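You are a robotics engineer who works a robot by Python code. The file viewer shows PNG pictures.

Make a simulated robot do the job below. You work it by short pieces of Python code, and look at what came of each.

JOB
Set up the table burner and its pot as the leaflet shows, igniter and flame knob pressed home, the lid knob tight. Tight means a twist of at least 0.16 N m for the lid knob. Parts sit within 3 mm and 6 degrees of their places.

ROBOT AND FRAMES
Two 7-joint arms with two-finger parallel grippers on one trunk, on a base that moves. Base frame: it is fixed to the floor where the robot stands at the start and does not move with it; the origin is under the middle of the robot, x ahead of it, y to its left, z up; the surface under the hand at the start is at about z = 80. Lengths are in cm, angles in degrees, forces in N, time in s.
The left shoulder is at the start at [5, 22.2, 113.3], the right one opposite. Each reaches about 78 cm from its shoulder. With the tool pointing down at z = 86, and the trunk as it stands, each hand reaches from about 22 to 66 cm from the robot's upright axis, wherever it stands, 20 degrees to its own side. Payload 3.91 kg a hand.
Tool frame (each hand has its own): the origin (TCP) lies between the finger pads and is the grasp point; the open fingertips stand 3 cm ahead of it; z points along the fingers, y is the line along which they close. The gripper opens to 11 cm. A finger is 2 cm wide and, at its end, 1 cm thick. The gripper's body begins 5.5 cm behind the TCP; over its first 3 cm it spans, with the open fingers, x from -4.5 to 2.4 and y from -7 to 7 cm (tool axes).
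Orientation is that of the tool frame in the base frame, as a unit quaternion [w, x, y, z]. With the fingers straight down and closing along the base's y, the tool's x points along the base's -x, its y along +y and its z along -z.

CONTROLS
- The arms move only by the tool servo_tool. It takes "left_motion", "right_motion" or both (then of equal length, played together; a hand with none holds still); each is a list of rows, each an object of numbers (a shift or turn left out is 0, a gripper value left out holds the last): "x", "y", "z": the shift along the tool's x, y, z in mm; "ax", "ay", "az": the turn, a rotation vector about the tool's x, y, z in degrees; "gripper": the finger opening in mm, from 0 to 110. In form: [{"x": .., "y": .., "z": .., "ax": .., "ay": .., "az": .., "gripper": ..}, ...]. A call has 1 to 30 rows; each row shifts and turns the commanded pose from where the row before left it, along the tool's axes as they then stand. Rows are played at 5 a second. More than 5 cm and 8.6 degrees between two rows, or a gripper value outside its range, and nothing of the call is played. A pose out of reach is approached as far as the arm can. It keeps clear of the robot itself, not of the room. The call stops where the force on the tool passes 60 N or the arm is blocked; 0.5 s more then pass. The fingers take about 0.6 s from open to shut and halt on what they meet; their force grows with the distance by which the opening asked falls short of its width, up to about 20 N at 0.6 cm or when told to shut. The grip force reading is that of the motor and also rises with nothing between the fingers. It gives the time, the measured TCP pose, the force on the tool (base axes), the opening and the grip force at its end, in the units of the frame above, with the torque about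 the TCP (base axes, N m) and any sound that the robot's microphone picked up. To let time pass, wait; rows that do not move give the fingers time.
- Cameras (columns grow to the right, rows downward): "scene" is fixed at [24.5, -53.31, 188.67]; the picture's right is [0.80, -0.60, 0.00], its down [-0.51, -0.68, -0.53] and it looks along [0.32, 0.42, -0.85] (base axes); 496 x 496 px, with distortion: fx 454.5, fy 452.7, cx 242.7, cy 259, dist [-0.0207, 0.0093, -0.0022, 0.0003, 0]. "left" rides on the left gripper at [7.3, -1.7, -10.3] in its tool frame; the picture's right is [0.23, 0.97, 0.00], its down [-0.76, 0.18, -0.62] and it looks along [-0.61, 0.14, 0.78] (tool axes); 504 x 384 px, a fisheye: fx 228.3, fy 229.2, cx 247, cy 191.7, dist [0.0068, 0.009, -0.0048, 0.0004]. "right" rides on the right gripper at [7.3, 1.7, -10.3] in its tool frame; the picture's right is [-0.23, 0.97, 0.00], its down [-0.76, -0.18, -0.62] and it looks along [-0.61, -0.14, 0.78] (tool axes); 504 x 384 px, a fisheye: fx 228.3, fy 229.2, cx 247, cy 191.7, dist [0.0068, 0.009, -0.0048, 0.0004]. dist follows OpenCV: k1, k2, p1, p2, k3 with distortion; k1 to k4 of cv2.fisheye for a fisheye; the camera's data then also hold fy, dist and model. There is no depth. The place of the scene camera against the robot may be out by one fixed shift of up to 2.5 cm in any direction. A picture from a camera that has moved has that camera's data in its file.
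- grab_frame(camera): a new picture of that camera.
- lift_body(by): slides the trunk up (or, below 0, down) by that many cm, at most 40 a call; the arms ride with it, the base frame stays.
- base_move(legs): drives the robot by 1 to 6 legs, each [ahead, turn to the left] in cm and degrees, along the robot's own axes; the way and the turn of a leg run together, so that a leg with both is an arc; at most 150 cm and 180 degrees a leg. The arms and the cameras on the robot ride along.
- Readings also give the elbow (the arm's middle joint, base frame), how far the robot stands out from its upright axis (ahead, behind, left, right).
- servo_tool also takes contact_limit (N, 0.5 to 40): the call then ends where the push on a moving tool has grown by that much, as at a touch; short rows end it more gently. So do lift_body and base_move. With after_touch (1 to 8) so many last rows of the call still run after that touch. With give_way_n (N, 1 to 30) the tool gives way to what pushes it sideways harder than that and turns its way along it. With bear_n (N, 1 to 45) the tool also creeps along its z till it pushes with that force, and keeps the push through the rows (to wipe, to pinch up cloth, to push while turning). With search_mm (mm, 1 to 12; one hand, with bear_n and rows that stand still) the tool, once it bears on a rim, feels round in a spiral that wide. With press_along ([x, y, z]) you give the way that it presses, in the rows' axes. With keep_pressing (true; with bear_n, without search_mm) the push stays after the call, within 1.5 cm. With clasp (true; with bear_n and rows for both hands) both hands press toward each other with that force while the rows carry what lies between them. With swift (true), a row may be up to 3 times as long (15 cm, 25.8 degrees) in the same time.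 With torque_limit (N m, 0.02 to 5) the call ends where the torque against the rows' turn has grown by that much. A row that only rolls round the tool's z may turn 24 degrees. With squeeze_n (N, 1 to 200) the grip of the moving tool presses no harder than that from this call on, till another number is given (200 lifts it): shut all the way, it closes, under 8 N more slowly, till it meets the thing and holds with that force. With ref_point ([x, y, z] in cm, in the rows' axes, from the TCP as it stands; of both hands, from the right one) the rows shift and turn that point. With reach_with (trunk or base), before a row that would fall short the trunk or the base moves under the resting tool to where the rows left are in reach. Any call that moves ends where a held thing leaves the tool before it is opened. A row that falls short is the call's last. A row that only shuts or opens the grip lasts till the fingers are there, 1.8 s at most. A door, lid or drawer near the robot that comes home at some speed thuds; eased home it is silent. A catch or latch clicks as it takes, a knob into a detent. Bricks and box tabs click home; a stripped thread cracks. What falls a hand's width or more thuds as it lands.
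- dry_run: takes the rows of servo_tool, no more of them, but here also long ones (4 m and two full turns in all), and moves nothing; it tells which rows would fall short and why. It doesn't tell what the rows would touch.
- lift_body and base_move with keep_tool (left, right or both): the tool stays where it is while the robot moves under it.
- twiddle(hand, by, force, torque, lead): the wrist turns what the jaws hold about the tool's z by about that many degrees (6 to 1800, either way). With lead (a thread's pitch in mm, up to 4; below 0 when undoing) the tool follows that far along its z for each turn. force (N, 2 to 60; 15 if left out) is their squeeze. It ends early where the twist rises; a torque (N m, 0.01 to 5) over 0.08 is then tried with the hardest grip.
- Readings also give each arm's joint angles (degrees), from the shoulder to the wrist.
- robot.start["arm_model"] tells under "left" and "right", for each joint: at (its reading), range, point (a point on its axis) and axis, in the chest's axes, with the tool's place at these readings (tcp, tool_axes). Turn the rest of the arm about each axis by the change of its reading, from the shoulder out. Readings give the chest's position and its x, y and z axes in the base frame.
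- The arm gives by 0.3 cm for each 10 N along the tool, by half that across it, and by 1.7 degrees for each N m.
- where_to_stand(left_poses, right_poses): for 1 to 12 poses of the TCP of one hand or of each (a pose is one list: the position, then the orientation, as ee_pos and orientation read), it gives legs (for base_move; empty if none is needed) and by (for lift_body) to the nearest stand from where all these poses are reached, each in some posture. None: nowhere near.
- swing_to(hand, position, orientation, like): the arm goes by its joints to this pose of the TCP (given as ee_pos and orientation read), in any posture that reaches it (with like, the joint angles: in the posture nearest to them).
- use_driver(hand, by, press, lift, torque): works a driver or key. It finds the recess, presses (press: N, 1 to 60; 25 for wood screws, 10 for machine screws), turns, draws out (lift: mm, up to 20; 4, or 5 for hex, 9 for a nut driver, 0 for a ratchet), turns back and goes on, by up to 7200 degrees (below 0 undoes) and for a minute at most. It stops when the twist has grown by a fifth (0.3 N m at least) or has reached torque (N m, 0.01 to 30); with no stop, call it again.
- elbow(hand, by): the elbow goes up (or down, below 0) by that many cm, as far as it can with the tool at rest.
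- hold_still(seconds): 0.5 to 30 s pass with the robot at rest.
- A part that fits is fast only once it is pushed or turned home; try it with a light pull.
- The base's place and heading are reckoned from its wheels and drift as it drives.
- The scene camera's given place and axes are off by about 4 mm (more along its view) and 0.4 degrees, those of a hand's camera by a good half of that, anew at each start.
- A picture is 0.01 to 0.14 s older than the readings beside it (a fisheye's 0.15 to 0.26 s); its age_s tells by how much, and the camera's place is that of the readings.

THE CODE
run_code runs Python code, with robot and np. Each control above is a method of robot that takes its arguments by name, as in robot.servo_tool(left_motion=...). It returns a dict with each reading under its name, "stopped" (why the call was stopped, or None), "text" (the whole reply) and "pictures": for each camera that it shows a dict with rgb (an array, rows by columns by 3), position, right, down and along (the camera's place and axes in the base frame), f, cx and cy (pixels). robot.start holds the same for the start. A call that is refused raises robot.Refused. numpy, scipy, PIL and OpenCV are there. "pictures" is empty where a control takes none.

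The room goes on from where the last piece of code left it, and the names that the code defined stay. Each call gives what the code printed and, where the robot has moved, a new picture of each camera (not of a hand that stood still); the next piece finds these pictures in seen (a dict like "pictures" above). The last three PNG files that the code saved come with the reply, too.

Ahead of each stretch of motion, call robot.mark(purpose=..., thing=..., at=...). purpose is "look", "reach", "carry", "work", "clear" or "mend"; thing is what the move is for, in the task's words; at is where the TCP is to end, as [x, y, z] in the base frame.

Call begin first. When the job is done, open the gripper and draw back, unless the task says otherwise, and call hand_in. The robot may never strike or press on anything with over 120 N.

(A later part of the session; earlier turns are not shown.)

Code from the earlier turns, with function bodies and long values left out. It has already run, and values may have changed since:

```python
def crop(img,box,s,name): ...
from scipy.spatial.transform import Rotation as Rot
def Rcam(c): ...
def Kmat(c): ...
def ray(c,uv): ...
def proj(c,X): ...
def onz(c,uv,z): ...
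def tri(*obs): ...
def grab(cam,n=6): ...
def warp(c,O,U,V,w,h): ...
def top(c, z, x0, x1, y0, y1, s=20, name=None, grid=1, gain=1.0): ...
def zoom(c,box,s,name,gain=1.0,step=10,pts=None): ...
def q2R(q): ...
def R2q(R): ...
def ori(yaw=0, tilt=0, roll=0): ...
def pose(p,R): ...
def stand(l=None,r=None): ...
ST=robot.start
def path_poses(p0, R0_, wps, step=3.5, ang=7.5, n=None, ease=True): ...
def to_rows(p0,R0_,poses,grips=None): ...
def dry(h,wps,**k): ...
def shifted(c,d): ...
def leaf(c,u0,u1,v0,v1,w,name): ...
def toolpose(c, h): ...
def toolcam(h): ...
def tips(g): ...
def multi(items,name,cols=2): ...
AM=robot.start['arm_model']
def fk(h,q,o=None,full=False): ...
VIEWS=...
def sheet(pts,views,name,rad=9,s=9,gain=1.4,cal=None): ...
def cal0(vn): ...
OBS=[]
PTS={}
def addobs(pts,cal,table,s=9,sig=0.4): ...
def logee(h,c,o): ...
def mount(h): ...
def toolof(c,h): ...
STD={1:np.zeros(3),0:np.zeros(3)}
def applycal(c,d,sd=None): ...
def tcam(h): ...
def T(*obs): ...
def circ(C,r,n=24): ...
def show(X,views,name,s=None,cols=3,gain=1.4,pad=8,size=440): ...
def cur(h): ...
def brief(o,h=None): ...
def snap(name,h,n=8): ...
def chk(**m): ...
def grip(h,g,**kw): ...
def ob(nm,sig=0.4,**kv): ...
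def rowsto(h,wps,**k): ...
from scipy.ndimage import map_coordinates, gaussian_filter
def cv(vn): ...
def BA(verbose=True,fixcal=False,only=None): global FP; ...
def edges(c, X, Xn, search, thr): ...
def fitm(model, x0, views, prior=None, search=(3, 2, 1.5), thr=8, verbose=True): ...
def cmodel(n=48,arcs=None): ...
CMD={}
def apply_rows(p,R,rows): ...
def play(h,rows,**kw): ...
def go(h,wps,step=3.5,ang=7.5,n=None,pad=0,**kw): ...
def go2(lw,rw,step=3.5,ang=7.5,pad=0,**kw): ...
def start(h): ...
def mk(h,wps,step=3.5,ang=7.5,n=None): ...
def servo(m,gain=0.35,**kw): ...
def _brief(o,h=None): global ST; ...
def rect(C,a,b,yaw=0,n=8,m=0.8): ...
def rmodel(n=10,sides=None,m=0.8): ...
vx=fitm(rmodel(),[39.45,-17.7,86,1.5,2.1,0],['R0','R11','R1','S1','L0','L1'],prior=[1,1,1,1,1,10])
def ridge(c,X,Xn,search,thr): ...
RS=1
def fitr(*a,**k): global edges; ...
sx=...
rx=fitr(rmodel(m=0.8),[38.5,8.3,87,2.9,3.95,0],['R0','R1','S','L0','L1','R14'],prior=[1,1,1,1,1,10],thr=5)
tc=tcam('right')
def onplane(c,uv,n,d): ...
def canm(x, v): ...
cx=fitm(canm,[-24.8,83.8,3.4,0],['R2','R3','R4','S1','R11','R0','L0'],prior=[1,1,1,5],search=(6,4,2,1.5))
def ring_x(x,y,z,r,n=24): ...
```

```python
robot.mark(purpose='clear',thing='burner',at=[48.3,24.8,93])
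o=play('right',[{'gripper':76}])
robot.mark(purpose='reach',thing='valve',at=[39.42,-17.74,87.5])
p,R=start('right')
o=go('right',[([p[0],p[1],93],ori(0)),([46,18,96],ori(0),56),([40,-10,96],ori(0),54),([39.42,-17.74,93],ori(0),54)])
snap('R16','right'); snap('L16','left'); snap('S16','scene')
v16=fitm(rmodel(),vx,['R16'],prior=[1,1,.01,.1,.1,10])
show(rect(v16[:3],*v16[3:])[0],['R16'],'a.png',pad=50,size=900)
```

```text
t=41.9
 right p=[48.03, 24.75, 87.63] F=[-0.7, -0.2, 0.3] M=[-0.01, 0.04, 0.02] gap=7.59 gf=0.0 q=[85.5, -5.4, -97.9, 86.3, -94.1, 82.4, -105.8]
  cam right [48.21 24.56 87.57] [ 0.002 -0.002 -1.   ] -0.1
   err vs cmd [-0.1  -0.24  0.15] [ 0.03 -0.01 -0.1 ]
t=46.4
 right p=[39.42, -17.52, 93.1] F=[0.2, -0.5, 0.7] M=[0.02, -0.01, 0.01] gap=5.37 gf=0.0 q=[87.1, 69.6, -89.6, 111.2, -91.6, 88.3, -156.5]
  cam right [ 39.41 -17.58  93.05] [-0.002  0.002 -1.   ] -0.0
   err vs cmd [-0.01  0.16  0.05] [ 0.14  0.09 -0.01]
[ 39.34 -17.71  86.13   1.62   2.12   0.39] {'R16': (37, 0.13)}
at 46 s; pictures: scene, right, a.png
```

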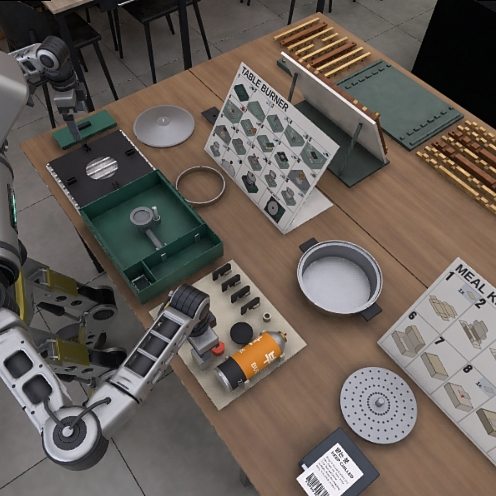

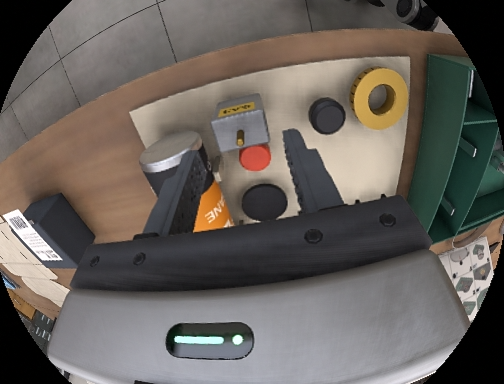

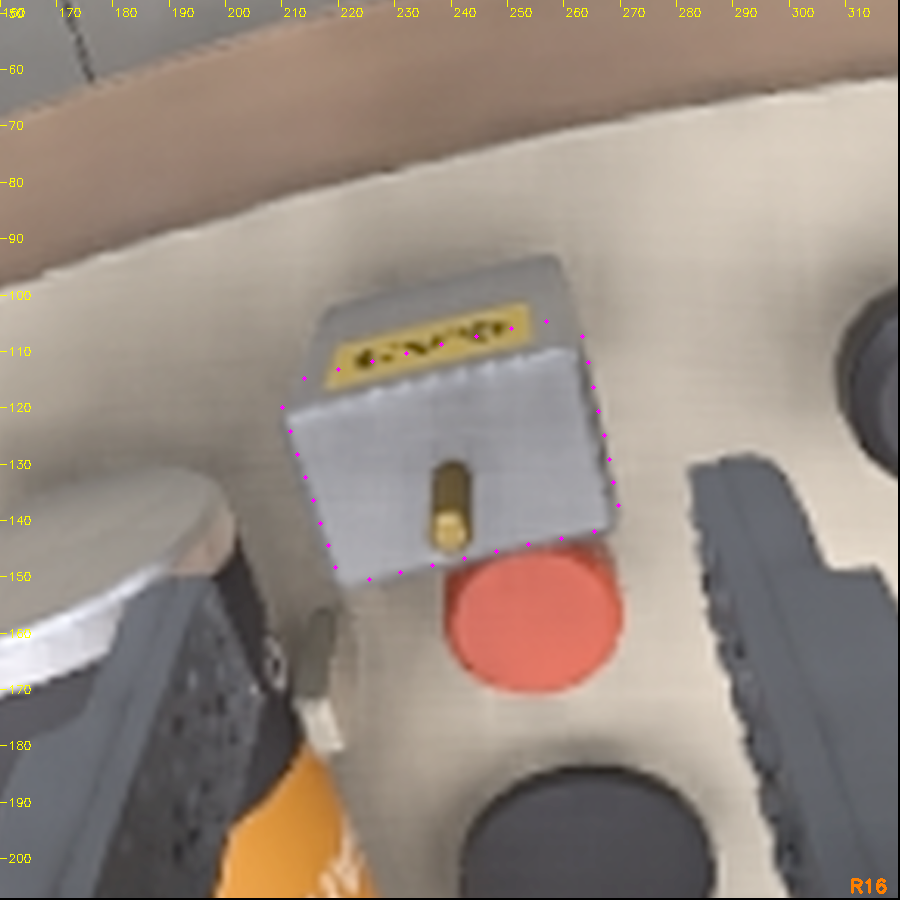

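```python
ob('v1',R16=(210.7,121.2),R0=(102.3,121.7),R11=(36.7,82.7),S1=(199.3,363.7))
ob('v2',R16=(262.2,109.5),R0=(121.8,113.0),R11=(62.3,61.5),S1=(190.3,351.3))
ob('v3',R16=(268.7,140.5),R0=(128.8,129.3),R11=(72.3,88),S1=(200,343.5))
ob('v4',R16=(220.3,151.8),R0=(110,137.2),R11=(47,106),S1=(209.7,356.2))
ob('vs',R16=(239.7,141.7),R0=(109.3,130.8),R11=(39.8,91.3))
for k in ('v1','v2','v3','v4','vs'): print(k,PTS[k],T(*[(v,uv) for v,n,uv,s in OBS if n==k])[1])
zt=np.mean([PTS[k][2] for k in ('v1','v2','v3','v4')])
V=onz(cv('R16'),[(210.7,121.2),(262.2,109.5),(268.7,140.5),(220.3,151.8)],zt); print(V.round(2),V.mean(0))
vc=(V.mean(0)+np.mean([PTS[k] for k in ('v1','v2','v3','v4')],0))/2
o=go('right',[([vc[0],vc[1],90.5],ori(0)),([vc[0],vc[1],87.5],ori(0))],step=1.5)
snap('R17','right'); zoom(VIEWS['R17'][0],(150,90,330,230),6,'a.png',1.3,pts=proj(cv('R17'),V))
```

```text
v1 [ 38.08 -19.82  86.06] [0.12, 0.13, 0.28, 0.26]
v2 [ 38.08 -15.84  85.78] [0.23, 0.1, 0.14, 0.23]
v3 [ 40.84 -15.75  86.02] [0.09, 0.1, 0.12, 0.11]
v4 [ 40.89 -19.79  86.14] [0.09, 0.11, 0.15, 0.14]
vs [ 39.55 -17.8   87.97] [0.07, 0.16, 0.1]
[[ 38.22 -19.84  86.  ]
 [ 38.22 -15.72  86.  ]
 [ 40.94 -15.71  86.  ]
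 [ 41.06 -19.87  86.  ]] [ 39.61022519 -17.78609358  86.        ]
t=47.7
 right p=[39.41, -17.7, 87.66] F=[0.3, 0.7, -0.7] M=[0.01, -0.03, -0.02] gap=5.37 gf=0.1 q=[80.6, 68.6, -92.3, 109.2, -96.7, 80.8, -156.9]
  cam right [ 39.47 -17.76  87.58] [-0.004  0.002 -1.   ] -0.1
   err vs cmd [-0.07  0.03  0.08] [ 0.12  0.21 -0.08]
at 48 s; pictures: scene, right, a.png
```

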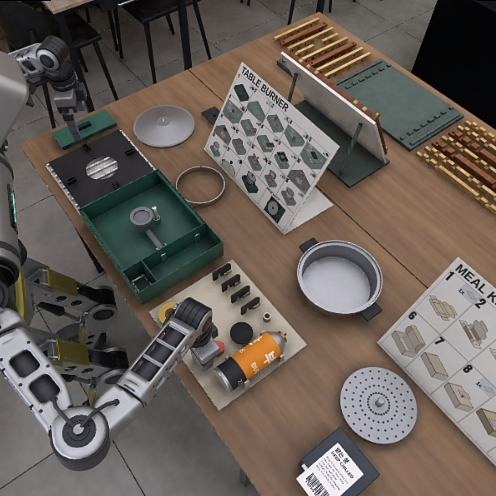

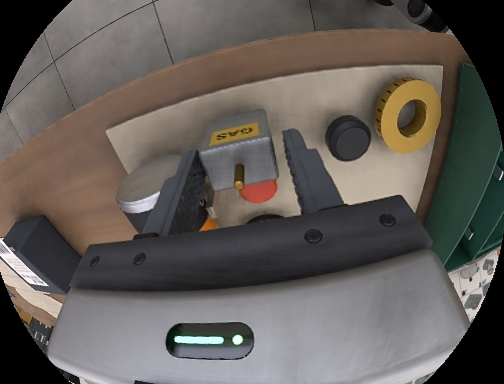

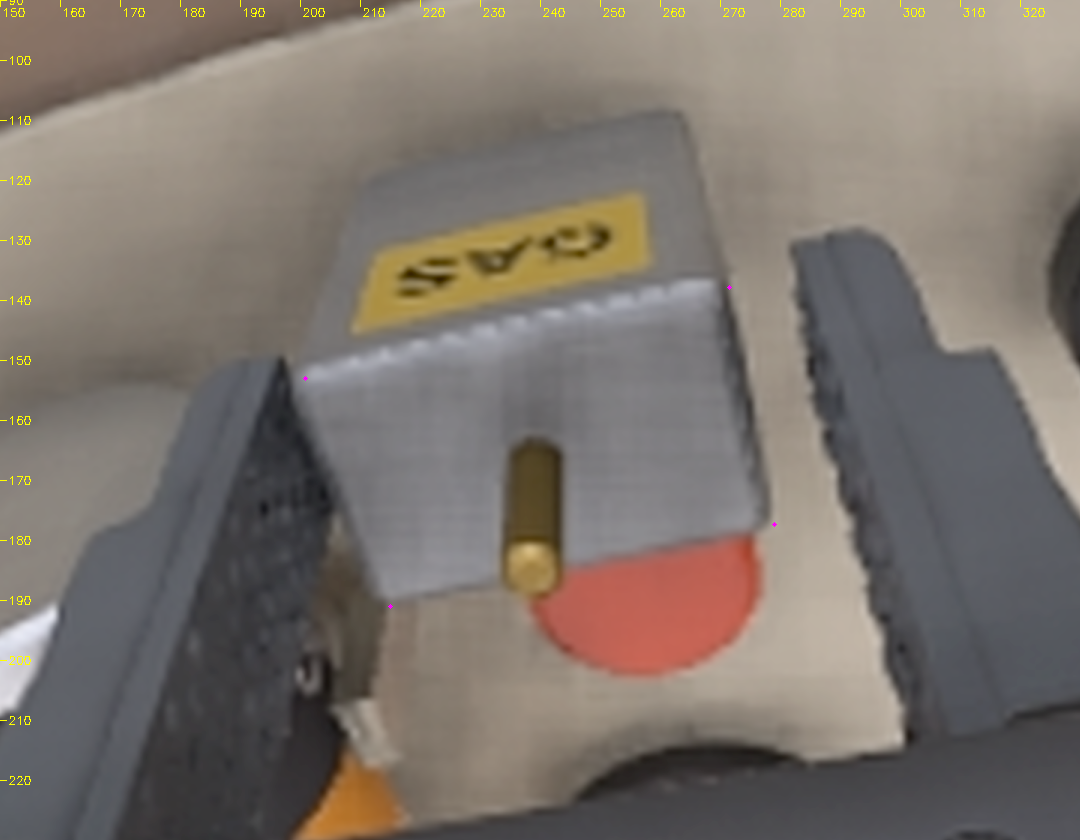

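```python
o=play('right',[{'gripper':0}])
robot.mark(purpose='carry',thing='valve',at=[38.4,8.37,87.9])
p,R=start('right')
o=go('right',[([p[0],p[1],93],ori(0)),([39.2,-10,96.5],ori(0)),([38.38,8.37,96.5],ori(0)),([38.38,8.37,95],ori(0))])
snap('R18','right')
r18=fitr(rmodel(m=0.8,sides={'R18':[1,2,3]}),rx,['R18'],prior=[1,1,.01,.01,.01,1],thr=5)
s18=fitr(rmodel(m=0.6,sides={'R18':[1,2,3]}),sx,['R18'],prior=[1,1,.01,.01,.01,1],thr=5)
show(np.vstack([rect(r18[:3],*r18[3:])[0],rect(s18[:3],*s18[3:])[0]]),['R18'],'a.png',pad=40,size=1000,gain=1.7)
```

```text
t=48.9
 right p=[39.3, -17.69, 87.59] F=[1.0, 0.2, 0.1] M=[0.04, -0.05, 0.01] gap=4.36 gf=19.7 q=[80.7, 68.7, -92.2, 109.3, -96.6, 80.9, -157.0]
  cam right [ 39.31 -17.78  87.66] [-0.003  0.005 -1.   ] -0.1
   err vs cmd [-0.2  -0.    0.13] [ 0.24  0.08 -0.09]
t=51.7
 right p=[38.22, 8.42, 94.82] F=[-0.5, 0.6, -1.3] M=[-0.02, 0.0, 0.0] gap=4.36 gf=19.7 q=[93.4, 32.0, -90.7, 126.5, -86.9, 89.1, -103.5]
  cam right [38.29  8.38 94.86] [-0.002  0.003 -1.   ] -0.2
   err vs cmd [-0.09  0.01 -0.14] [ 0.15  0.12 -0.17]
[38.38  8.33 87.09  2.89  4.09  0.39] {'R18': (18, 0.23)}
[38.23  8.15 82.45  1.74  2.5   0.49] {'R18': (27, 0.03)}
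at 52 s; pictures: scene, right, a.png
```

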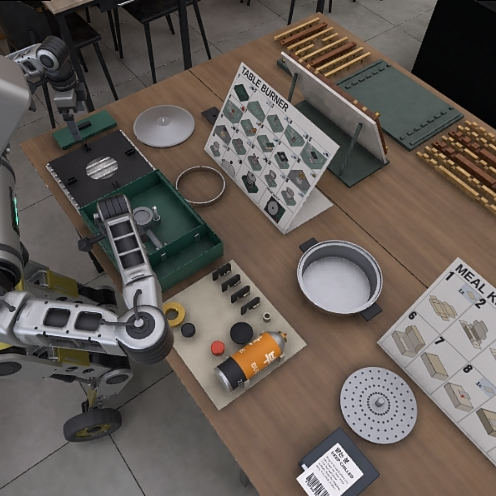

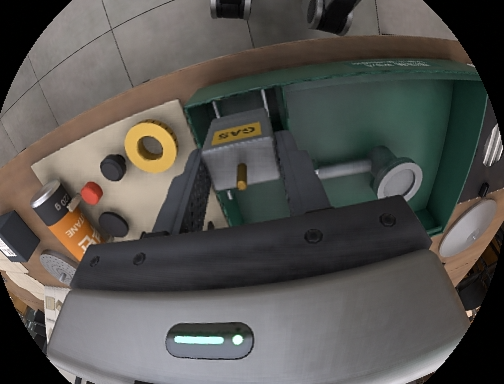

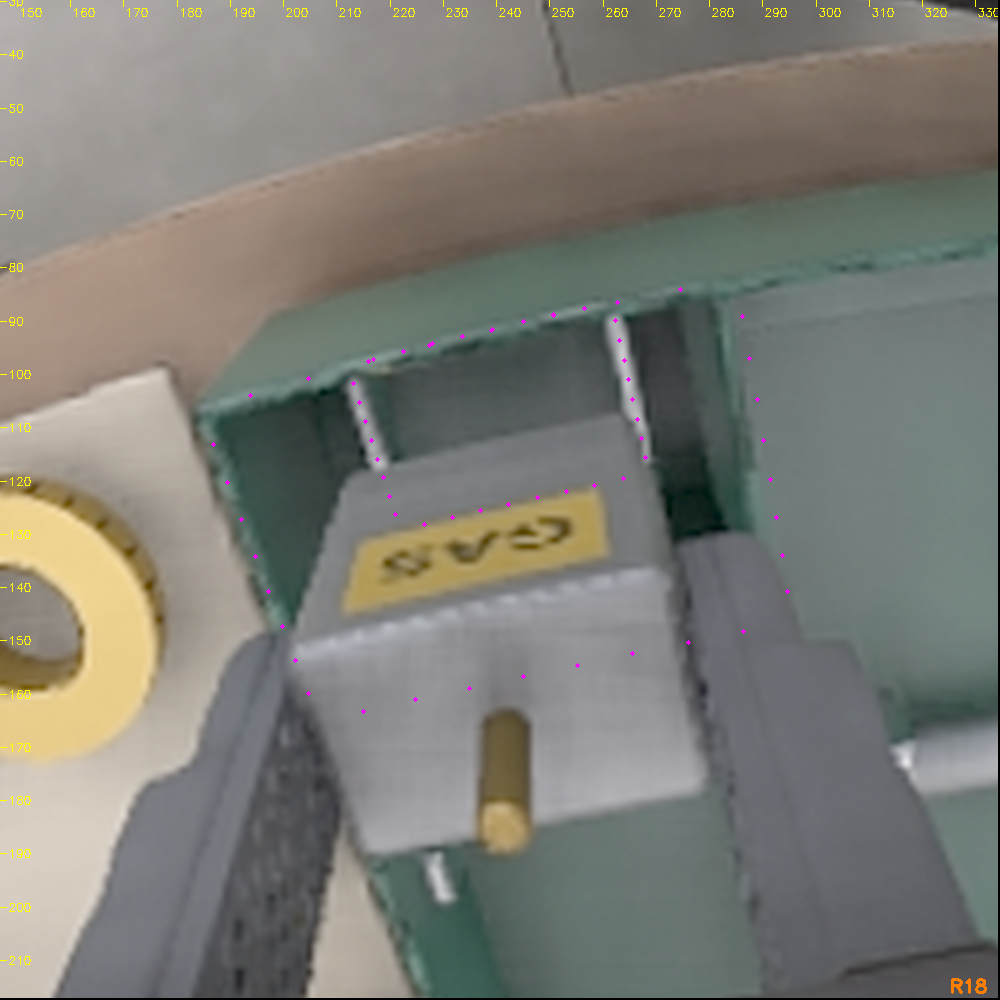

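```python
tc=tcam('right')
Vt=onplane(tc,[(201.5,152.3),(272.5,136.5),(279,177),(216,190.3)],[0,0,1],1.6); print(Vt.round(2),Vt.mean(0))
print(onplane(tc,[(211.3,120.5),(264,107.3)],[0,0,1],7.35).round(2))
p,R=cur('right'); bot=p+R.apply([Vt.mean(0)[0],0,7.35]); print(p,bot)
d=np.array([38.38,8.17])-bot[:2]; print(d)
pc,Rc=start('right'); tg=pc[:2]+d
o=go('right',[([*tg,93],Rc),([*tg,90.6],Rc)],step=1.2)
snap('R19','right')
s19=fitr(rmodel(m=0.6,sides={'R19':[1,3]}),s18,['R19'],prior=[.01,1,.01,.01,.01,.1],thr=5)
p,R=cur('right'); print(p+R.apply([Vt.mean(0)[0],0,7.35]))
show(np.vstack([rect([38.38,8.17,87.09],*r18[3:])[0],rect(s19[:3],*s19[3:])[0]]),['R19'],'a.png',pad=20,size=1000,gain=1.7)
```

```text
[[ 1.26 -2.05  1.6 ]
 [ 1.3   2.11  1.6 ]
 [-1.47  2.06  1.6 ]
 [-1.58 -2.05  1.6 ]] [-0.12124036  0.01727192  1.6       ]
[[ 1.12 -2.3   7.35]
 [ 1.23  2.01  7.35]]
[38.29488955  8.37544313 94.85635   ] [38.40049674  8.3940567  87.50613232]
[-0.02049674 -0.2240567 ]
t=53.1
 right p=[38.4, 8.04, 90.54] F=[0.1, 0.0, -1.0] M=[0.01, -0.02, -0.02] gap=4.36 gf=19.8 q=[88.0, 32.4, -95.8, 126.2, -95.3, 85.5, -103.9]
  cam right [38.31  8.1  90.53] [-0.001  0.001 -1.   ] -0.1
   err vs cmd [-0.02 -0.04 -0.07] [ 0.01  0.04 -0.07]
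[38.23  8.23 82.45  1.74  2.5   0.49] {'R19': (12, 0.12)}
[38.41981733  8.11132679 83.17575056]
at 53 s; pictures: scene, right, a.png
```

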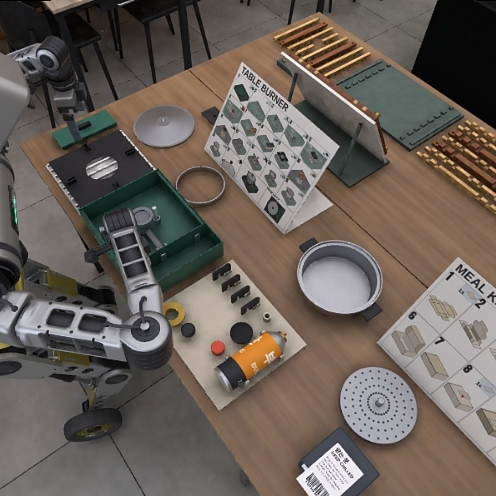

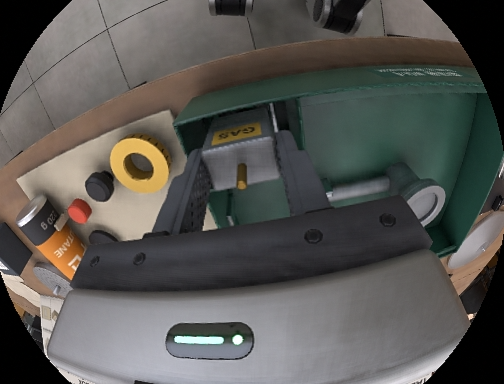

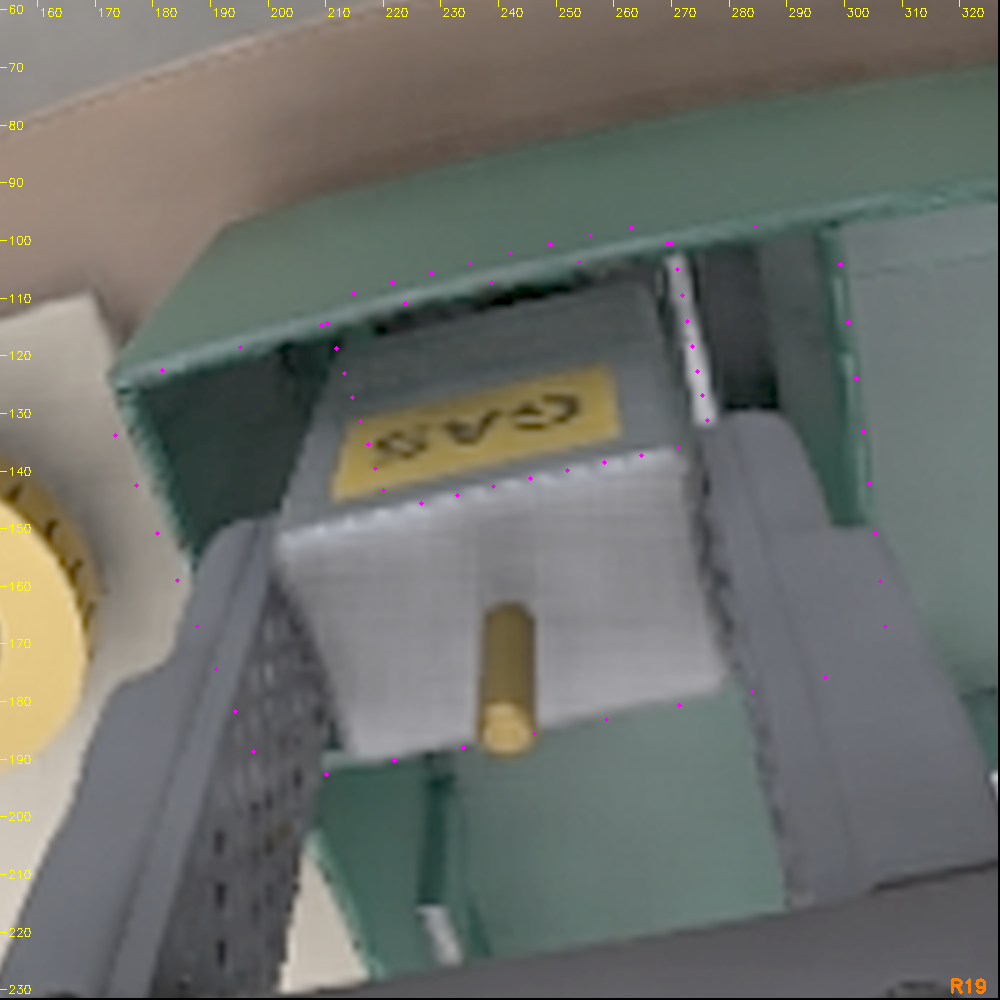

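```python
pc,Rc=start('right'); tg=pc[:2]+[-0.04,0.12]
o=go('right',[([*tg,90.2],Rc),([*tg,87.3],Rc)],step=0.3,contact_limit=5)
snap('R20','right'); zoom(VIEWS['R20'][0],(150,90,330,230),6,'a.png',1.6)
```

```text
t=56.0
 right p=[38.31, 8.18, 88.09] F=[-0.7, 0.2, 0.8] M=[-0.01, 0.01, 0.04] gap=4.36 gf=20.2 q=[85.1, 31.8, -98.3, 125.2, -99.6, 83.6, -103.9]
 | stopped in row 12 (right hand): the force on the tool changed by as much as was asked; the commanded pose now lies on the row's line, as far along as the tool got
  cam right [38.44  8.2  88.16] [-0.003  0.    -1.   ] -0.2
at 56 s; pictures: scene, right, a.png
```

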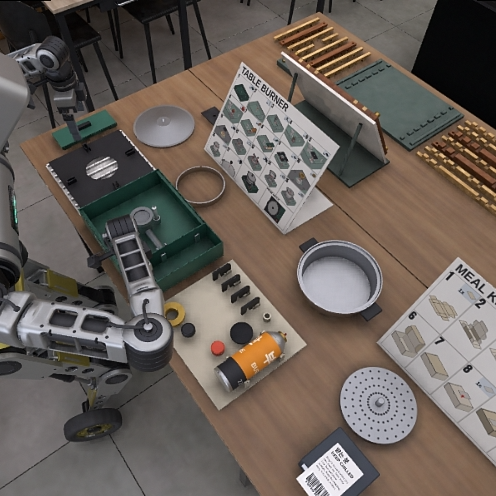

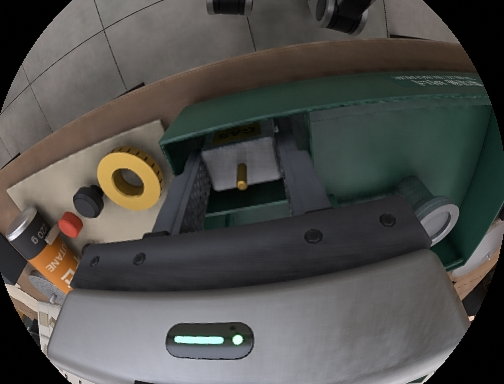

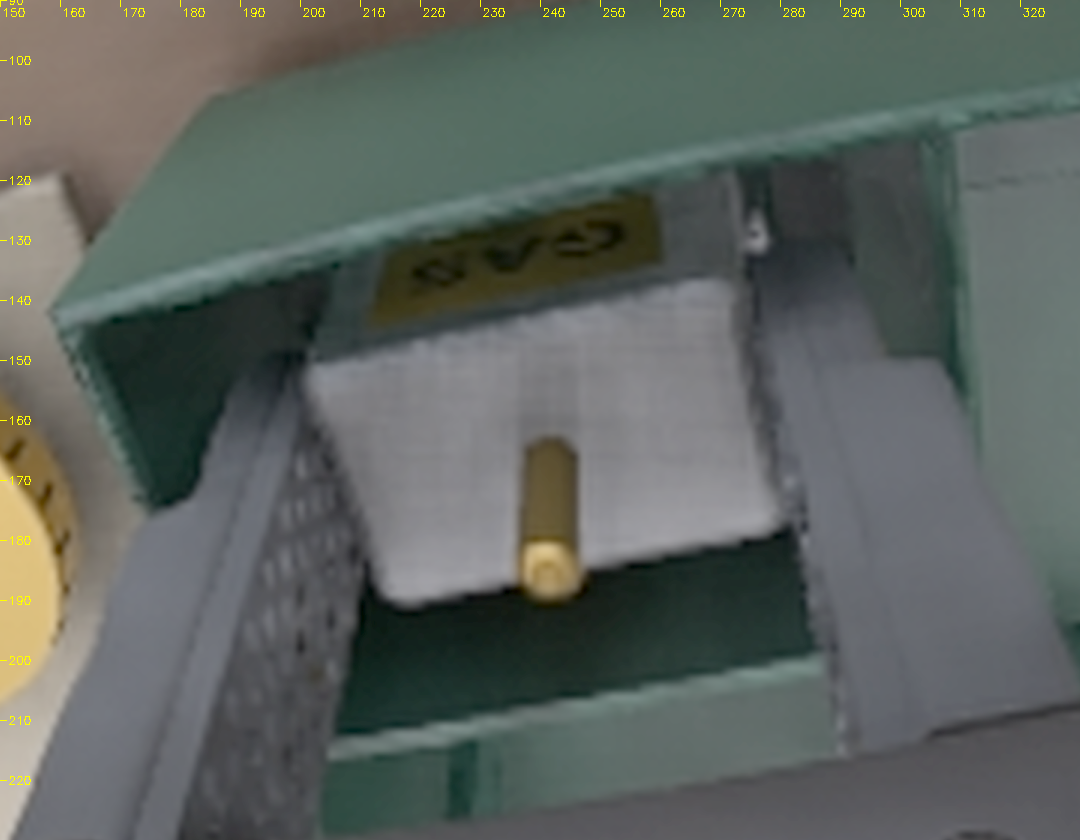

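```python
robot.mark(purpose='clear',thing='valve',at=[41,2,101])
o=play('right',[{'gripper':49}])
p,R=start('right')
o=go('right',[([p[0],p[1],94],ori(0)),([41,2,101],ori(-10))])
snap('R21','right'); snap('S21','scene')
px=fitm(rmodel(),[92.3,52.5,80.6,2.9,4.0,0],['R1','L2','L3','S21','R7'],prior=[1,1,1,1,1,10])
show(rect(px[:3],*px[3:])[0],['R1','L2','L3','S21','R7','L1'],'a.png',pad=8)
show(rect([38.4,8.25,87.05],2.89,4.0)[0],['R21','S21'],'b.png',pad=8,size=600,gain=1.7)
```

```text
t=56.7
 right p=[38.28, 8.15, 88.05] F=[-0.1, 0.0, -0.4] M=[-0.01, 0.01, 0.01] gap=4.85 gf=0.1 q=[85.1, 32.1, -98.3, 125.4, -99.6, 83.5, -103.9]
  cam right [38.19  8.09 88.02] [-0.004  0.001 -1.   ] -0.1
   err vs cmd [-0.26 -0.1  -0.14] [0.02 0.08 0.11]
t=58.7
 right p=[41.14, 2.09, 100.99] F=[0.4, -0.2, 0.1] M=[0.0, 0.06, -0.07] gap=4.85 gf=0.0 q=[98.0, 41.1, -85.0, 120.0, -79.5, 95.9, -108.7]
  cam right [ 41.09   2.16 100.83] [-0.003 -0.002 -1.   ] -9.7
   err vs cmd [ 0.09  0.16 -0.17] [-0.13  0.19  0.27]
[92.05 52.35 80.6   2.95  4.13 -0.24] {'R1': (40, 0.13), 'L2': (39, 0.18), 'L3': (40, 0.17), 'S21': (34, 0.16), 'R7': (26, 0.14)}
at 59 s; pictures: scene, right, a.png, b.png
```

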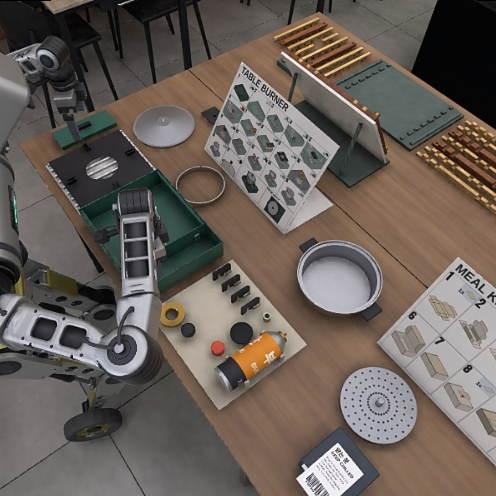

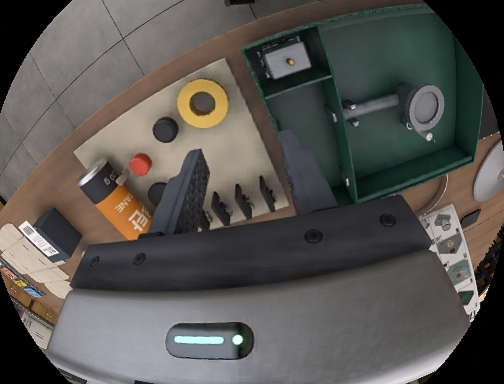

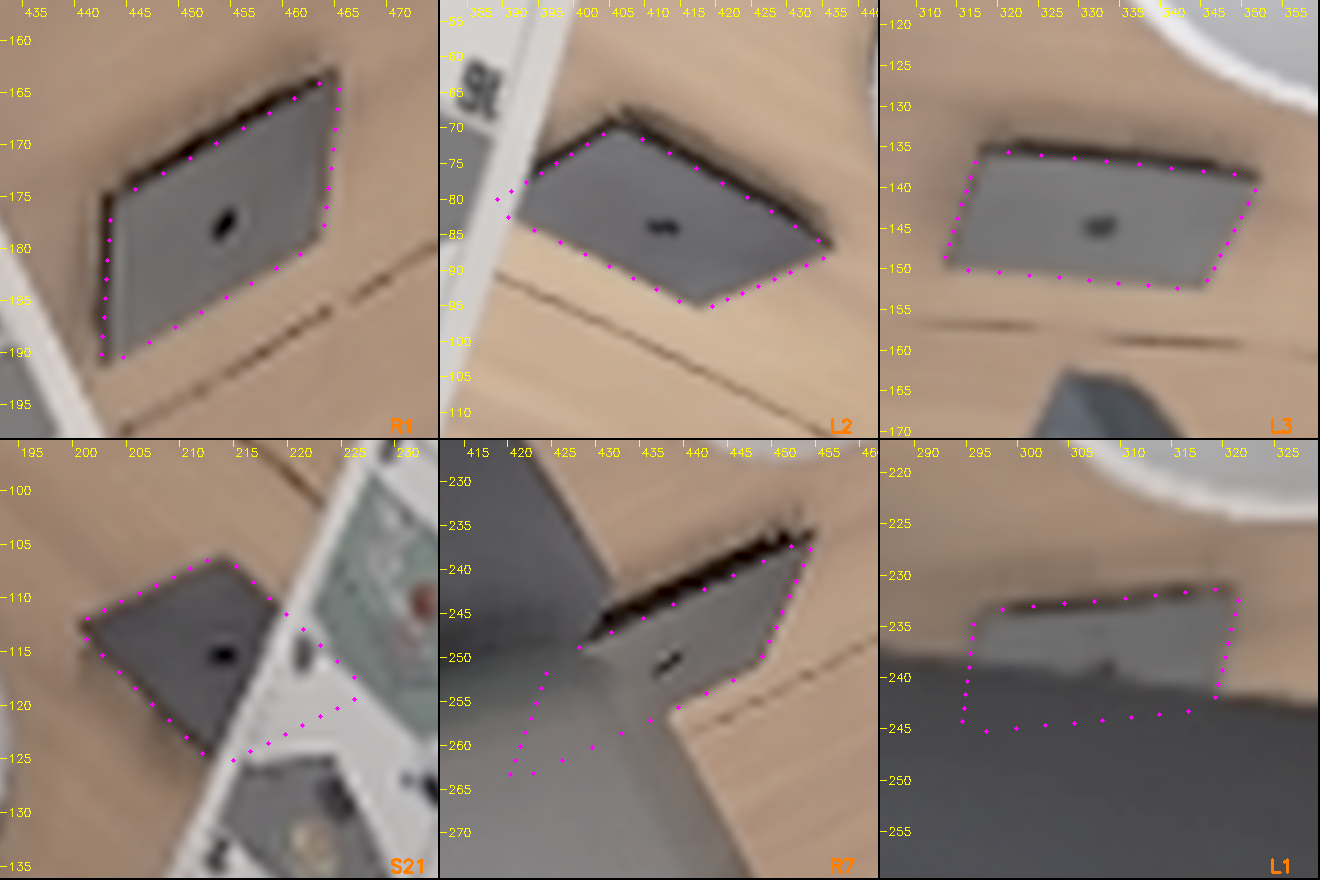

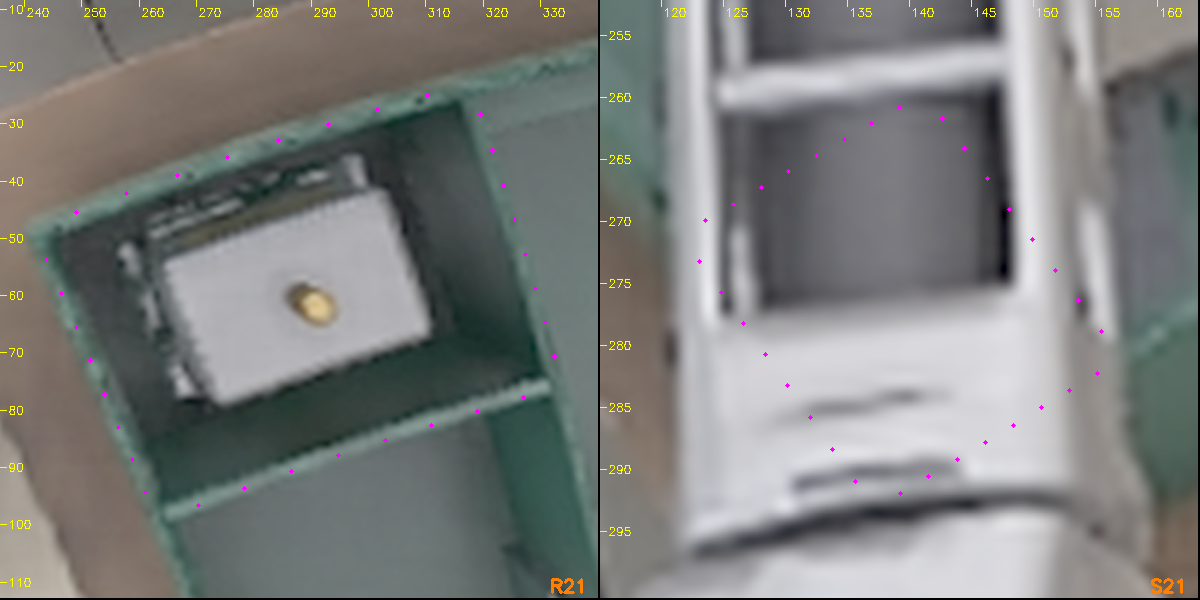

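```python
robot.mark(purpose='reach',thing='valve panel',at=[91.5,52.3,83.3])
o=robot.base_move(legs=[[0,-71],[-22,0]]); brief(o); CMD.clear()
print(o['robot x, y, heading'],o['chest position'],o['stands out'])
STAND=2; STD[2]=np.zeros(3)
snap('L22','left'); snap('R22','right'); snap('S22','scene')
```

```text
t=63.7
 left p=[50.12, 21.4, 102.03] F=[0.4, 0.2, 0.5] M=[-0.02, 0.0, 0.0] gap=10.99 gf=0.1 q=[-35.1, 77.2, 59.8, 131.0, 98.0, -115.1, 21.4]
 right p=[-1.41, 11.51, 101.02] F=[-0.1, 0.0, 0.0] M=[0.0, -0.01, 0.0] gap=4.85 gf=0.0 q=[97.9, 41.2, -85.0, 120.0, -79.6, 95.9, -108.8]
  cam left [ 50.07  21.62 101.99] [ 0.001  0.002 -1.   ] -101.4
  cam right [ -1.5   11.6  100.88] [ 0.  0. -1.] -81.6
[10.82, 47.47, -90.1] [11.08, 47.15, 113.21] [40.2, 29.3, 58.1, 46.4]
at 64 s; pictures: scene, right, left
```

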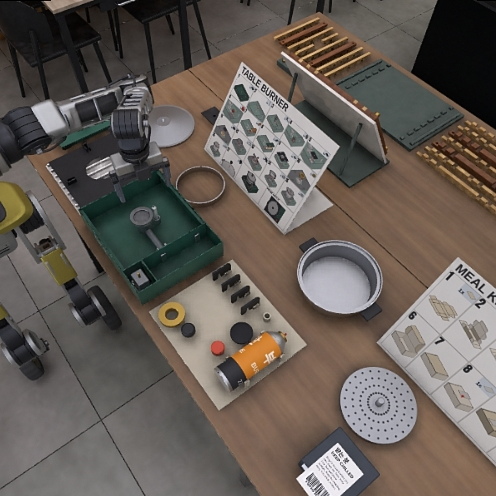

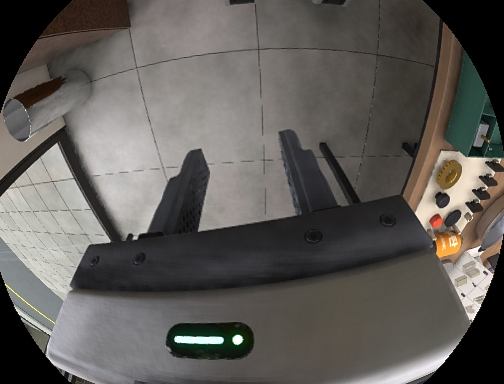

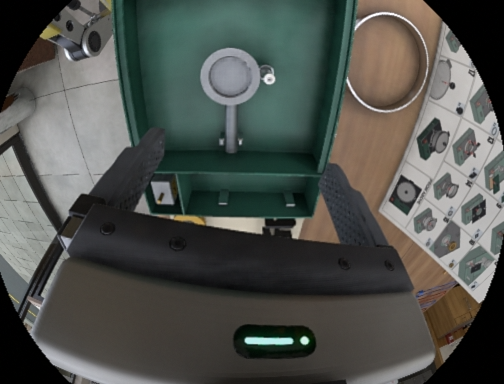

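```python
PTS['ig2']=np.array([52.65,24.75,88.55])
Q={k:PTS[k] for k in ['FR','BR','f1','f2','ig2','m2']}
sheet(Q,['L22','R21','S22','R18'],'a.png',cal=cv,rad=11); PS={k:PTS[k].copy() for k in PTS}; CV={v:cv(v) for v in VIEWS}
for t in (6,10,14):
    print(t); dry('left',[([66,44,102],ori(-45,t/2)),([88,52.3,94],ori(0,t)),([92.05-3*np.sin(np.radians(t)),52.35,83.3],ori(0,t))])
```

```text
6
left hand would fall short: row 3, 4, 5, 6, 7, 8 (row 3: joint 1, 6 at its end (1 is at the shoulder); short by 1.1 cm and 2.0 degrees; another posture of the arm reaches the last pose; with reach_with the robot looks for a place from which the rows are in reach)
10
left hand would fall short: row 4, 5, 6, 7 (row 4: joint 1, 6 at its end (1 is at the shoulder); short by 3.6 cm and 7.0 degrees; another posture of the arm reaches the last pose; with reach_with the robot looks for a place from which the rows are in reach)
14
left hand would fall short: row 4, 5, 6 (row 4: joint 1, 6 at its end (1 is at the shoulder); short by 2.4 cm and 5.0 degrees; another posture of the arm reaches the last pose; with reach_with the robot looks for a place from which the rows are in reach)
at 64 s; pictures: scene, a.png
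```

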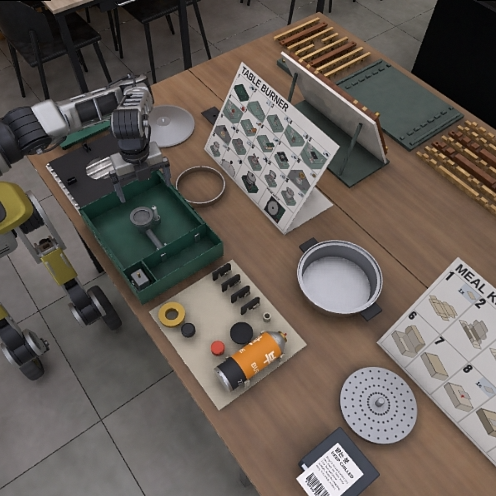

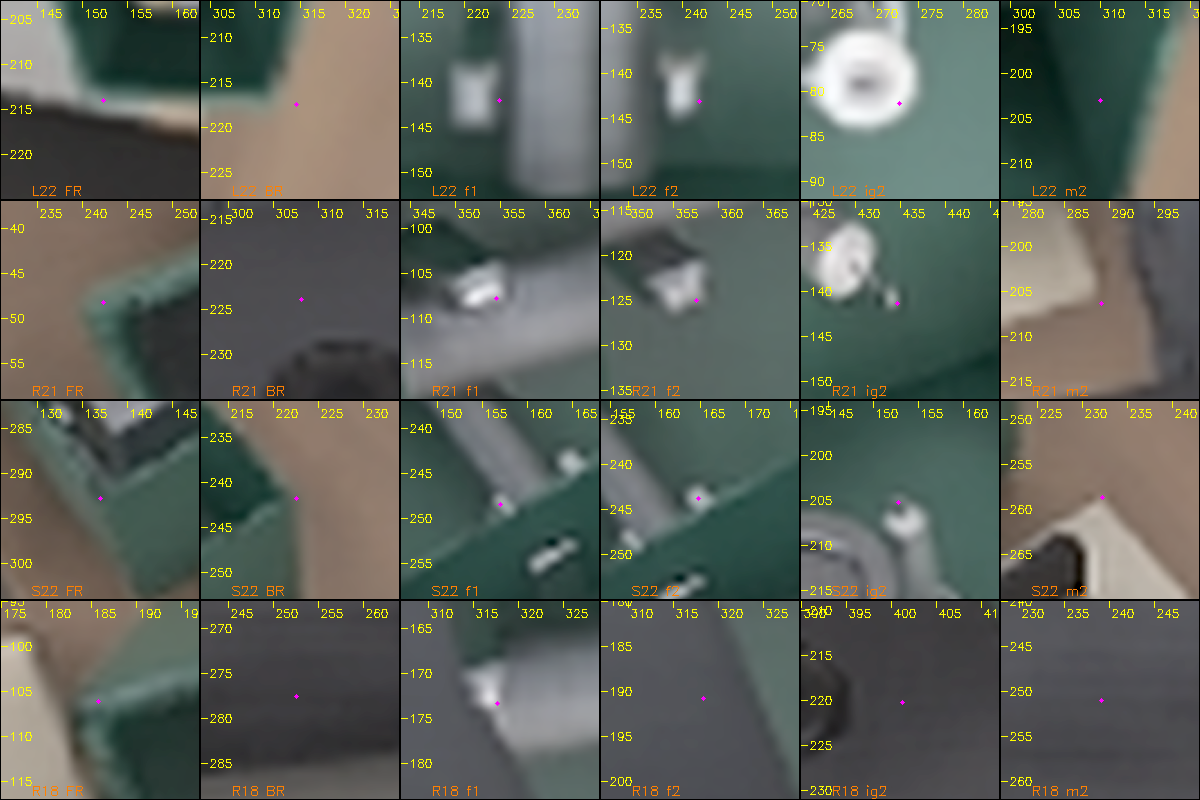

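```python
addobs(PS,lambda v:CV[v],{'L22':dict(FR=(-20,2),BR=(-24,3),f1=(-26,-3),f2=(-17,-5)),'R21':dict(FR=(-22,0),f1=(-15,-10),f2=(-15,-10),m2=(-3,-7)),'R18':dict(FR=(-21,-6),f1=(-10,-10))},sig=0.5)
def Rm(ax,a):
    x,y,z=ax; c,s=np.cos(a),np.sin(a); C=1-c
    return np.array([[c+x*x*C,x*y*C-z*s,x*z*C+y*s],[y*x*C+z*s,c+y*y*C,y*z*C-x*s],[z*x*C-y*s,z*y*C+x*s,c+z*z*C]])
KM={h:(np.array(AM[h]['point'],float),np.array([np.array(a)/np.linalg.norm(a) for a in AM[h]['axis']]),np.array(AM[h]['at']),np.array(AM[h]['range']),np.array(AM[h]['tcp']),Rot.from_matrix(np.array(AM[h]['tool_axes']).T).as_matrix()) for h in ('left','right')}
def fkj(h,q):
    pt,ax,at,rg,tcp,ta=KM[h]; R=np.eye(3); t=np.zeros(3); P=[];A_=[]
    for i in range(7):
        p=R@pt[i]+t; a=R@ax[i]; P.append(p); A_.append(a); Q=Rm(a,np.radians(q[i]-at[i])); R=Q@R; t=Q@(t-p)+p
    return R@tcp+t,R@ta,np.array(P),np.array(A_)
def chest(o=None):
    o=o or ST; return np.array(o['chest position'],float),Rot.from_matrix(np.array(o['chest axes']).T).as_matrix()
def chest_at(x,y,h,z=113.3): return np.array([x,y,z]),Rot.from_euler('z',h,degrees=True).as_matrix()
def ik(h,p,R,q0,ch=None,it=60):
    cp,cR=ch or chest(); p=cR.T@(np.array(p,float)-cp); R=cR.T@R.as_matrix(); q=np.array(q0,float); rg=KM[h][3]
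    for _ in range(it):
        x,X,P,A_=fkj(h,q); e=np.r_[p-x,20*Rot.from_matrix(R@X.T).as_rotvec()]
        if np.linalg.norm(e)<0.02: break
        J=np.vstack([np.cross(A_,x-P).T,20*A_.T]); free=np.ones(7,bool)
        for _2 in range(3):
            Jf=J*free; dq=np.degrees(Jf.T@np.linalg.solve(Jf@Jf.T+0.5*np.eye(6),e))
            b=((q<=rg[:,0]+1e-6)&(dq<0))|((q>=rg[:,1]-1e-6)&(dq>0))
            if not b.any(): break
            free&=~b
        dq*=min(1,20/max(abs(dq).max(),1e-9)); q=np.clip(q+dq,rg[:,0],rg[:,1])
    return q,np.linalg.norm(e),cR@P[3]+cp
def iks(h,p,R,ch=None,n=60):
    rg=KM[h][3]; rs=np.random.RandomState(0); out=[]
    for _ in range(n):
        q,e,el=ik(h,p,R,rs.uniform(rg[:,0],rg[:,1]),ch)
        if e<0.1: out.append((float(np.minimum(q-rg[:,0],rg[:,1]-q).min()),q,el))
    out.sort(key=lambda a:-a[0]); return out
print(ST['left_joint angles'],ST['left_elbow'])
for m,q,el in iks('left',[91.5,52.35,83.3],ori(0,10))[:14]: print(round(m),q.round(),el.round())
print('valve')
for m,q,el in iks('left',[37.9,8.25,90.3],ori(0,10))[:8]: print(round(m),q.round(),el.round())
print('valve main')
for m,q,el in iks('left',[37.9,8.25,90.3],ori(0,10),chest_at(11,25,-17))[:8]: print(round(m),q.round(),el.round())
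```

```text
[-35.1, 77.2, 59.8, 131.0, 98.0, -115.1, 21.4] [62.67, 44.37, 108.42]
31 [ -35.   93.  -96.   36. -129.  -56.  -26.] [ 63.  43. 113.]
29 [  -9.   93. -118.   36. -134.  -55.  -25.] [ 63.  43. 113.]
29 [-29.  58. 101.  36.  20. -86.  -4.] [ 59.  50. 101.]
28 [-23.  58. 106.  36.  11. -87.  -7.] [ 60.  48. 101.]
28 [-18.  59. 110.  36.   3. -87. -10.] [ 60.  47. 100.]
28 [-17.  59. 111.  36.   1. -87. -11.] [ 60.  47. 100.]
25 [-41.  57.  91.  36.  40. -83.   2.] [ 59.  52. 102.]
19 [123.  87. 104.  36.  54.  57. 153.] [ 63.  43. 113.]
18 [142.  87.  87.  36.  51.  56. 154.] [ 63.  43. 113.]
18 [  6.  66. 129.  36. -37. -83. -23.] [ 61.  42. 102.]
17 [ -13.   93. -114.   36.   47.   55.  155.] [ 63.  43. 113.]
17 [ -11.   93. -116.   36.   46.   55.  155.] [ 63.  43. 113.]
17 [  8.  66. 130.  36. -40. -83. -24.] [ 61.  42. 102.]
16 [ 89.  86. 131.  36.  61.  59. 152.] [ 63.  42. 112.]
valve
17 [  77.   59.  -83.  116. -103.   98.  -33.] [ 58.  25. 110.]
9 [ 121.   48. -138.  116.  -86.   69.  -31.] [ 55.  24. 123.]
9 [ 122.   48. -138.  116.  -86.   69.  -31.] [ 55.  24. 123.]
6 [  58.   55.  -59.  116.   69. -109.  143.] [ 57.  26. 104.]
4 [ 125.   45. -143.  116.   96.  -65.  149.] [ 54.  23. 125.]
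2 [  52.   52.  -52.  116. -114.  113.  -38.] [ 56.  26. 102.]
2 [ 126.   44. -145.  116.  -83.   64.  -31.] [ 53.  23. 125.]
2 [  51.   52.  -51.  116.   65. -113.  141.] [ 56.  26. 102.]
valve main
20 [  86.   -3.  -95.  105. -103.   92.  -55.] [ 50.  33. 111.]
20 [  90.   -3.  -98.  105. -100.   88.  -54.] [ 50.  33. 113.]
14 [  77.   -3.  -89.  105.   70. -101.  123.] [ 49.  33. 107.]
13 [  76.   -3.  -88.  105. -111.  102.  -58.] [ 49.  33. 106.]
9 [ 121.  -14. -120.  105.  -74.   55.  -55.] [ 44.  29. 127.]
9 [ 121.  -14. -121.  105.  -74.   54.  -56.] [ 43.  29. 127.]
7 [  69.   -3.  -83.  105.   63. -108.  119.] [ 48.  33. 103.]
4 [  67.   -4.  -81.  105. -120.  111.  -62.] [ 47.  33. 102.]
at 64 s; pictures: none, as the robot has not moved
```

```python
def jpath(h,q0,q1,n=10,ch=None):
    cp,cR=ch or chest()
    for t in np.linspace(0,1,n+1):
        q=np.array(q0)+(np.array(q1)-q0)*t; x,X,P,_=fkj(h,q); R=cR@X
        print((cR@x+cp).round(),R[:,2].round(2),'yaw',round(np.degrees(np.arctan2(-R[0,1],R[1,1]))),'elbow',(cR@P[3]+cp).round(),'wrist',(cR@P[5]+cp).round())
for tgt in ([87.5,52.5,93],[91.5,52.35,83.3]):
  for q0 in ([90,110,-95,36,95,-80,30],[110,110,-110,36,95,-70,30]):
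    q,e,el=ik('left',tgt,ori(0,10),q0); print(q.round(),round(e,2),el.round())
qh,e,el=ik('left',[87.5,52.5,93],ori(0,10),[100,110,-100,36,95,-75,30])
jpath('left',ST['left_joint angles'],qh)
```

```text
[ 87. 132. -94.  63.  91. -76.  21.] 0.01 [ 57.  61. 114.]
[ 91. 132. -93.  63.  87. -79.  21.] 0.01 [ 57.  61. 113.]
[ 104.  118. -119.   36.   98.  -65.    9.] 0.01 [ 60.  54. 109.]
[ 109.  119. -115.   36.   90.  -68.    9.] 0.0 [ 60.  54. 108.]
[ 50.  21. 102.] [ 0.  0. -1.] yaw -101 elbow [ 63.  44. 109.] wrist [ 50.  21. 121.]
[ 51.  18. 102.] [-0.01 -0.   -1.  ] yaw -100 elbow [ 63.  42. 110.] wrist [ 51.  18. 121.]
[ 52.  15. 103.] [ 0.02 -0.01 -1.  ] yaw -96 elbow [ 63.  41. 113.] wrist [ 52.  15. 122.]
[ 56.  13. 104.] [ 0.07 -0.03 -1.  ] yaw -90 elbow [ 63.  41. 116.] wrist [ 54.  14. 123.]
[ 61.  13. 105.] [ 0.13 -0.04 -0.99] yaw -81 elbow [ 63.  42. 118.] wrist [ 58.  14. 124.]
[ 67.  14. 107.] [ 0.2  -0.06 -0.98] yaw -69 elbow [ 62.  44. 120.] wrist [ 63.  15. 126.]
[ 73.  18. 108.] [ 0.25 -0.06 -0.97] yaw -56 elbow [ 62.  47. 121.] wrist [ 69.  19. 127.]
[ 80.  25. 108.] [ 0.29 -0.06 -0.96] yaw -41 elbow [ 61.  51. 121.] wrist [ 75.  26. 126.]
[ 85.  33. 106.] [ 0.29 -0.04 -0.96] yaw -27 elbow [ 60.  55. 120.] wrist [ 80.  34. 124.]
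[ 88.  43. 101.] [ 0.26 -0.02 -0.97] yaw -13 elbow [ 58.  58. 117.] wrist [ 83.  44. 120.]
[87. 53. 93.] [ 0.17  0.   -0.98] yaw 0 elbow [ 57.  61. 113.] wrist [ 84.  53. 112.]
at 64 s; pictures: none, as the robot has not moved
```

```python
for q0 in ([90,130,-90,100,90,-80,60],[80,120,-80,100,90,-85,60],[100,135,-100,100,85,-75,60]):
    q,e,el=ik('left',[73,47,100],ori(-15,5),q0); print(q.round(),round(e,2),el.round())
q1,e,el=ik('left',[73,47,100],ori(-15,5),[90,130,-90,100,90,-80,60])
jpath('left',ST['left_joint angles'],q1)
```

```text
[  98.  147.  -78.  105.   85. -104.   31.] 0.0 [ 51.  66. 110.]
[ 100.  147.  -78.  105.   84. -105.   31.] 0.01 [ 51.  66. 110.]
[  98.  147.  -78.  105.   85. -103.   31.] 0.0 [ 51.  66. 110.]
[ 50.  21. 102.] [ 0.  0. -1.] yaw -101 elbow [ 63.  44. 109.] wrist [ 50.  21. 121.]
[ 50.  19. 104.] [ 0.08 -0.02 -1.  ] yaw -103 elbow [ 63.  42. 111.] wrist [ 49.  19. 122.]
[ 51.  17. 106.] [ 0.18 -0.04 -0.98] yaw -102 elbow [ 63.  40. 115.] wrist [ 48.  18. 124.]
[ 53.  17. 108.] [ 0.29 -0.05 -0.96] yaw -97 elbow [ 63.  41. 118.] wrist [ 48.  18. 126.]
[ 56.  17. 111.] [ 0.39 -0.04 -0.92] yaw -89 elbow [ 62.  43. 121.] wrist [ 49.  18. 128.]
[ 60.  19. 113.] [ 0.46 -0.02 -0.89] yaw -78 elbow [ 61.  46. 124.] wrist [ 52.  20. 130.]
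[ 65.  24. 115.] [ 0.49  0.02 -0.87] yaw -64 elbow [ 60.  51. 124.] wrist [ 56.  23. 132.]
[ 69.  29. 115.] [ 0.47  0.06 -0.88] yaw -49 elbow [ 58.  56. 123.] wrist [ 60.  28. 132.]
[ 72.  36. 113.] [ 0.39  0.07 -0.92] yaw -36 elbow [ 56.  60. 120.] wrist [ 65.  35. 131.]
[ 74.  42. 108.] [ 0.26  0.05 -0.96] yaw -25 elbow [ 54.  64. 116.] wrist [ 69.  41. 126.]
[ 73.  47. 100.] [ 0.08 -0.02 -1.  ] yaw -15 elbow [ 51.  66. 110.] wrist [ 71.  47. 119.]
at 64 s; pictures: none, as the robot has not moved
```

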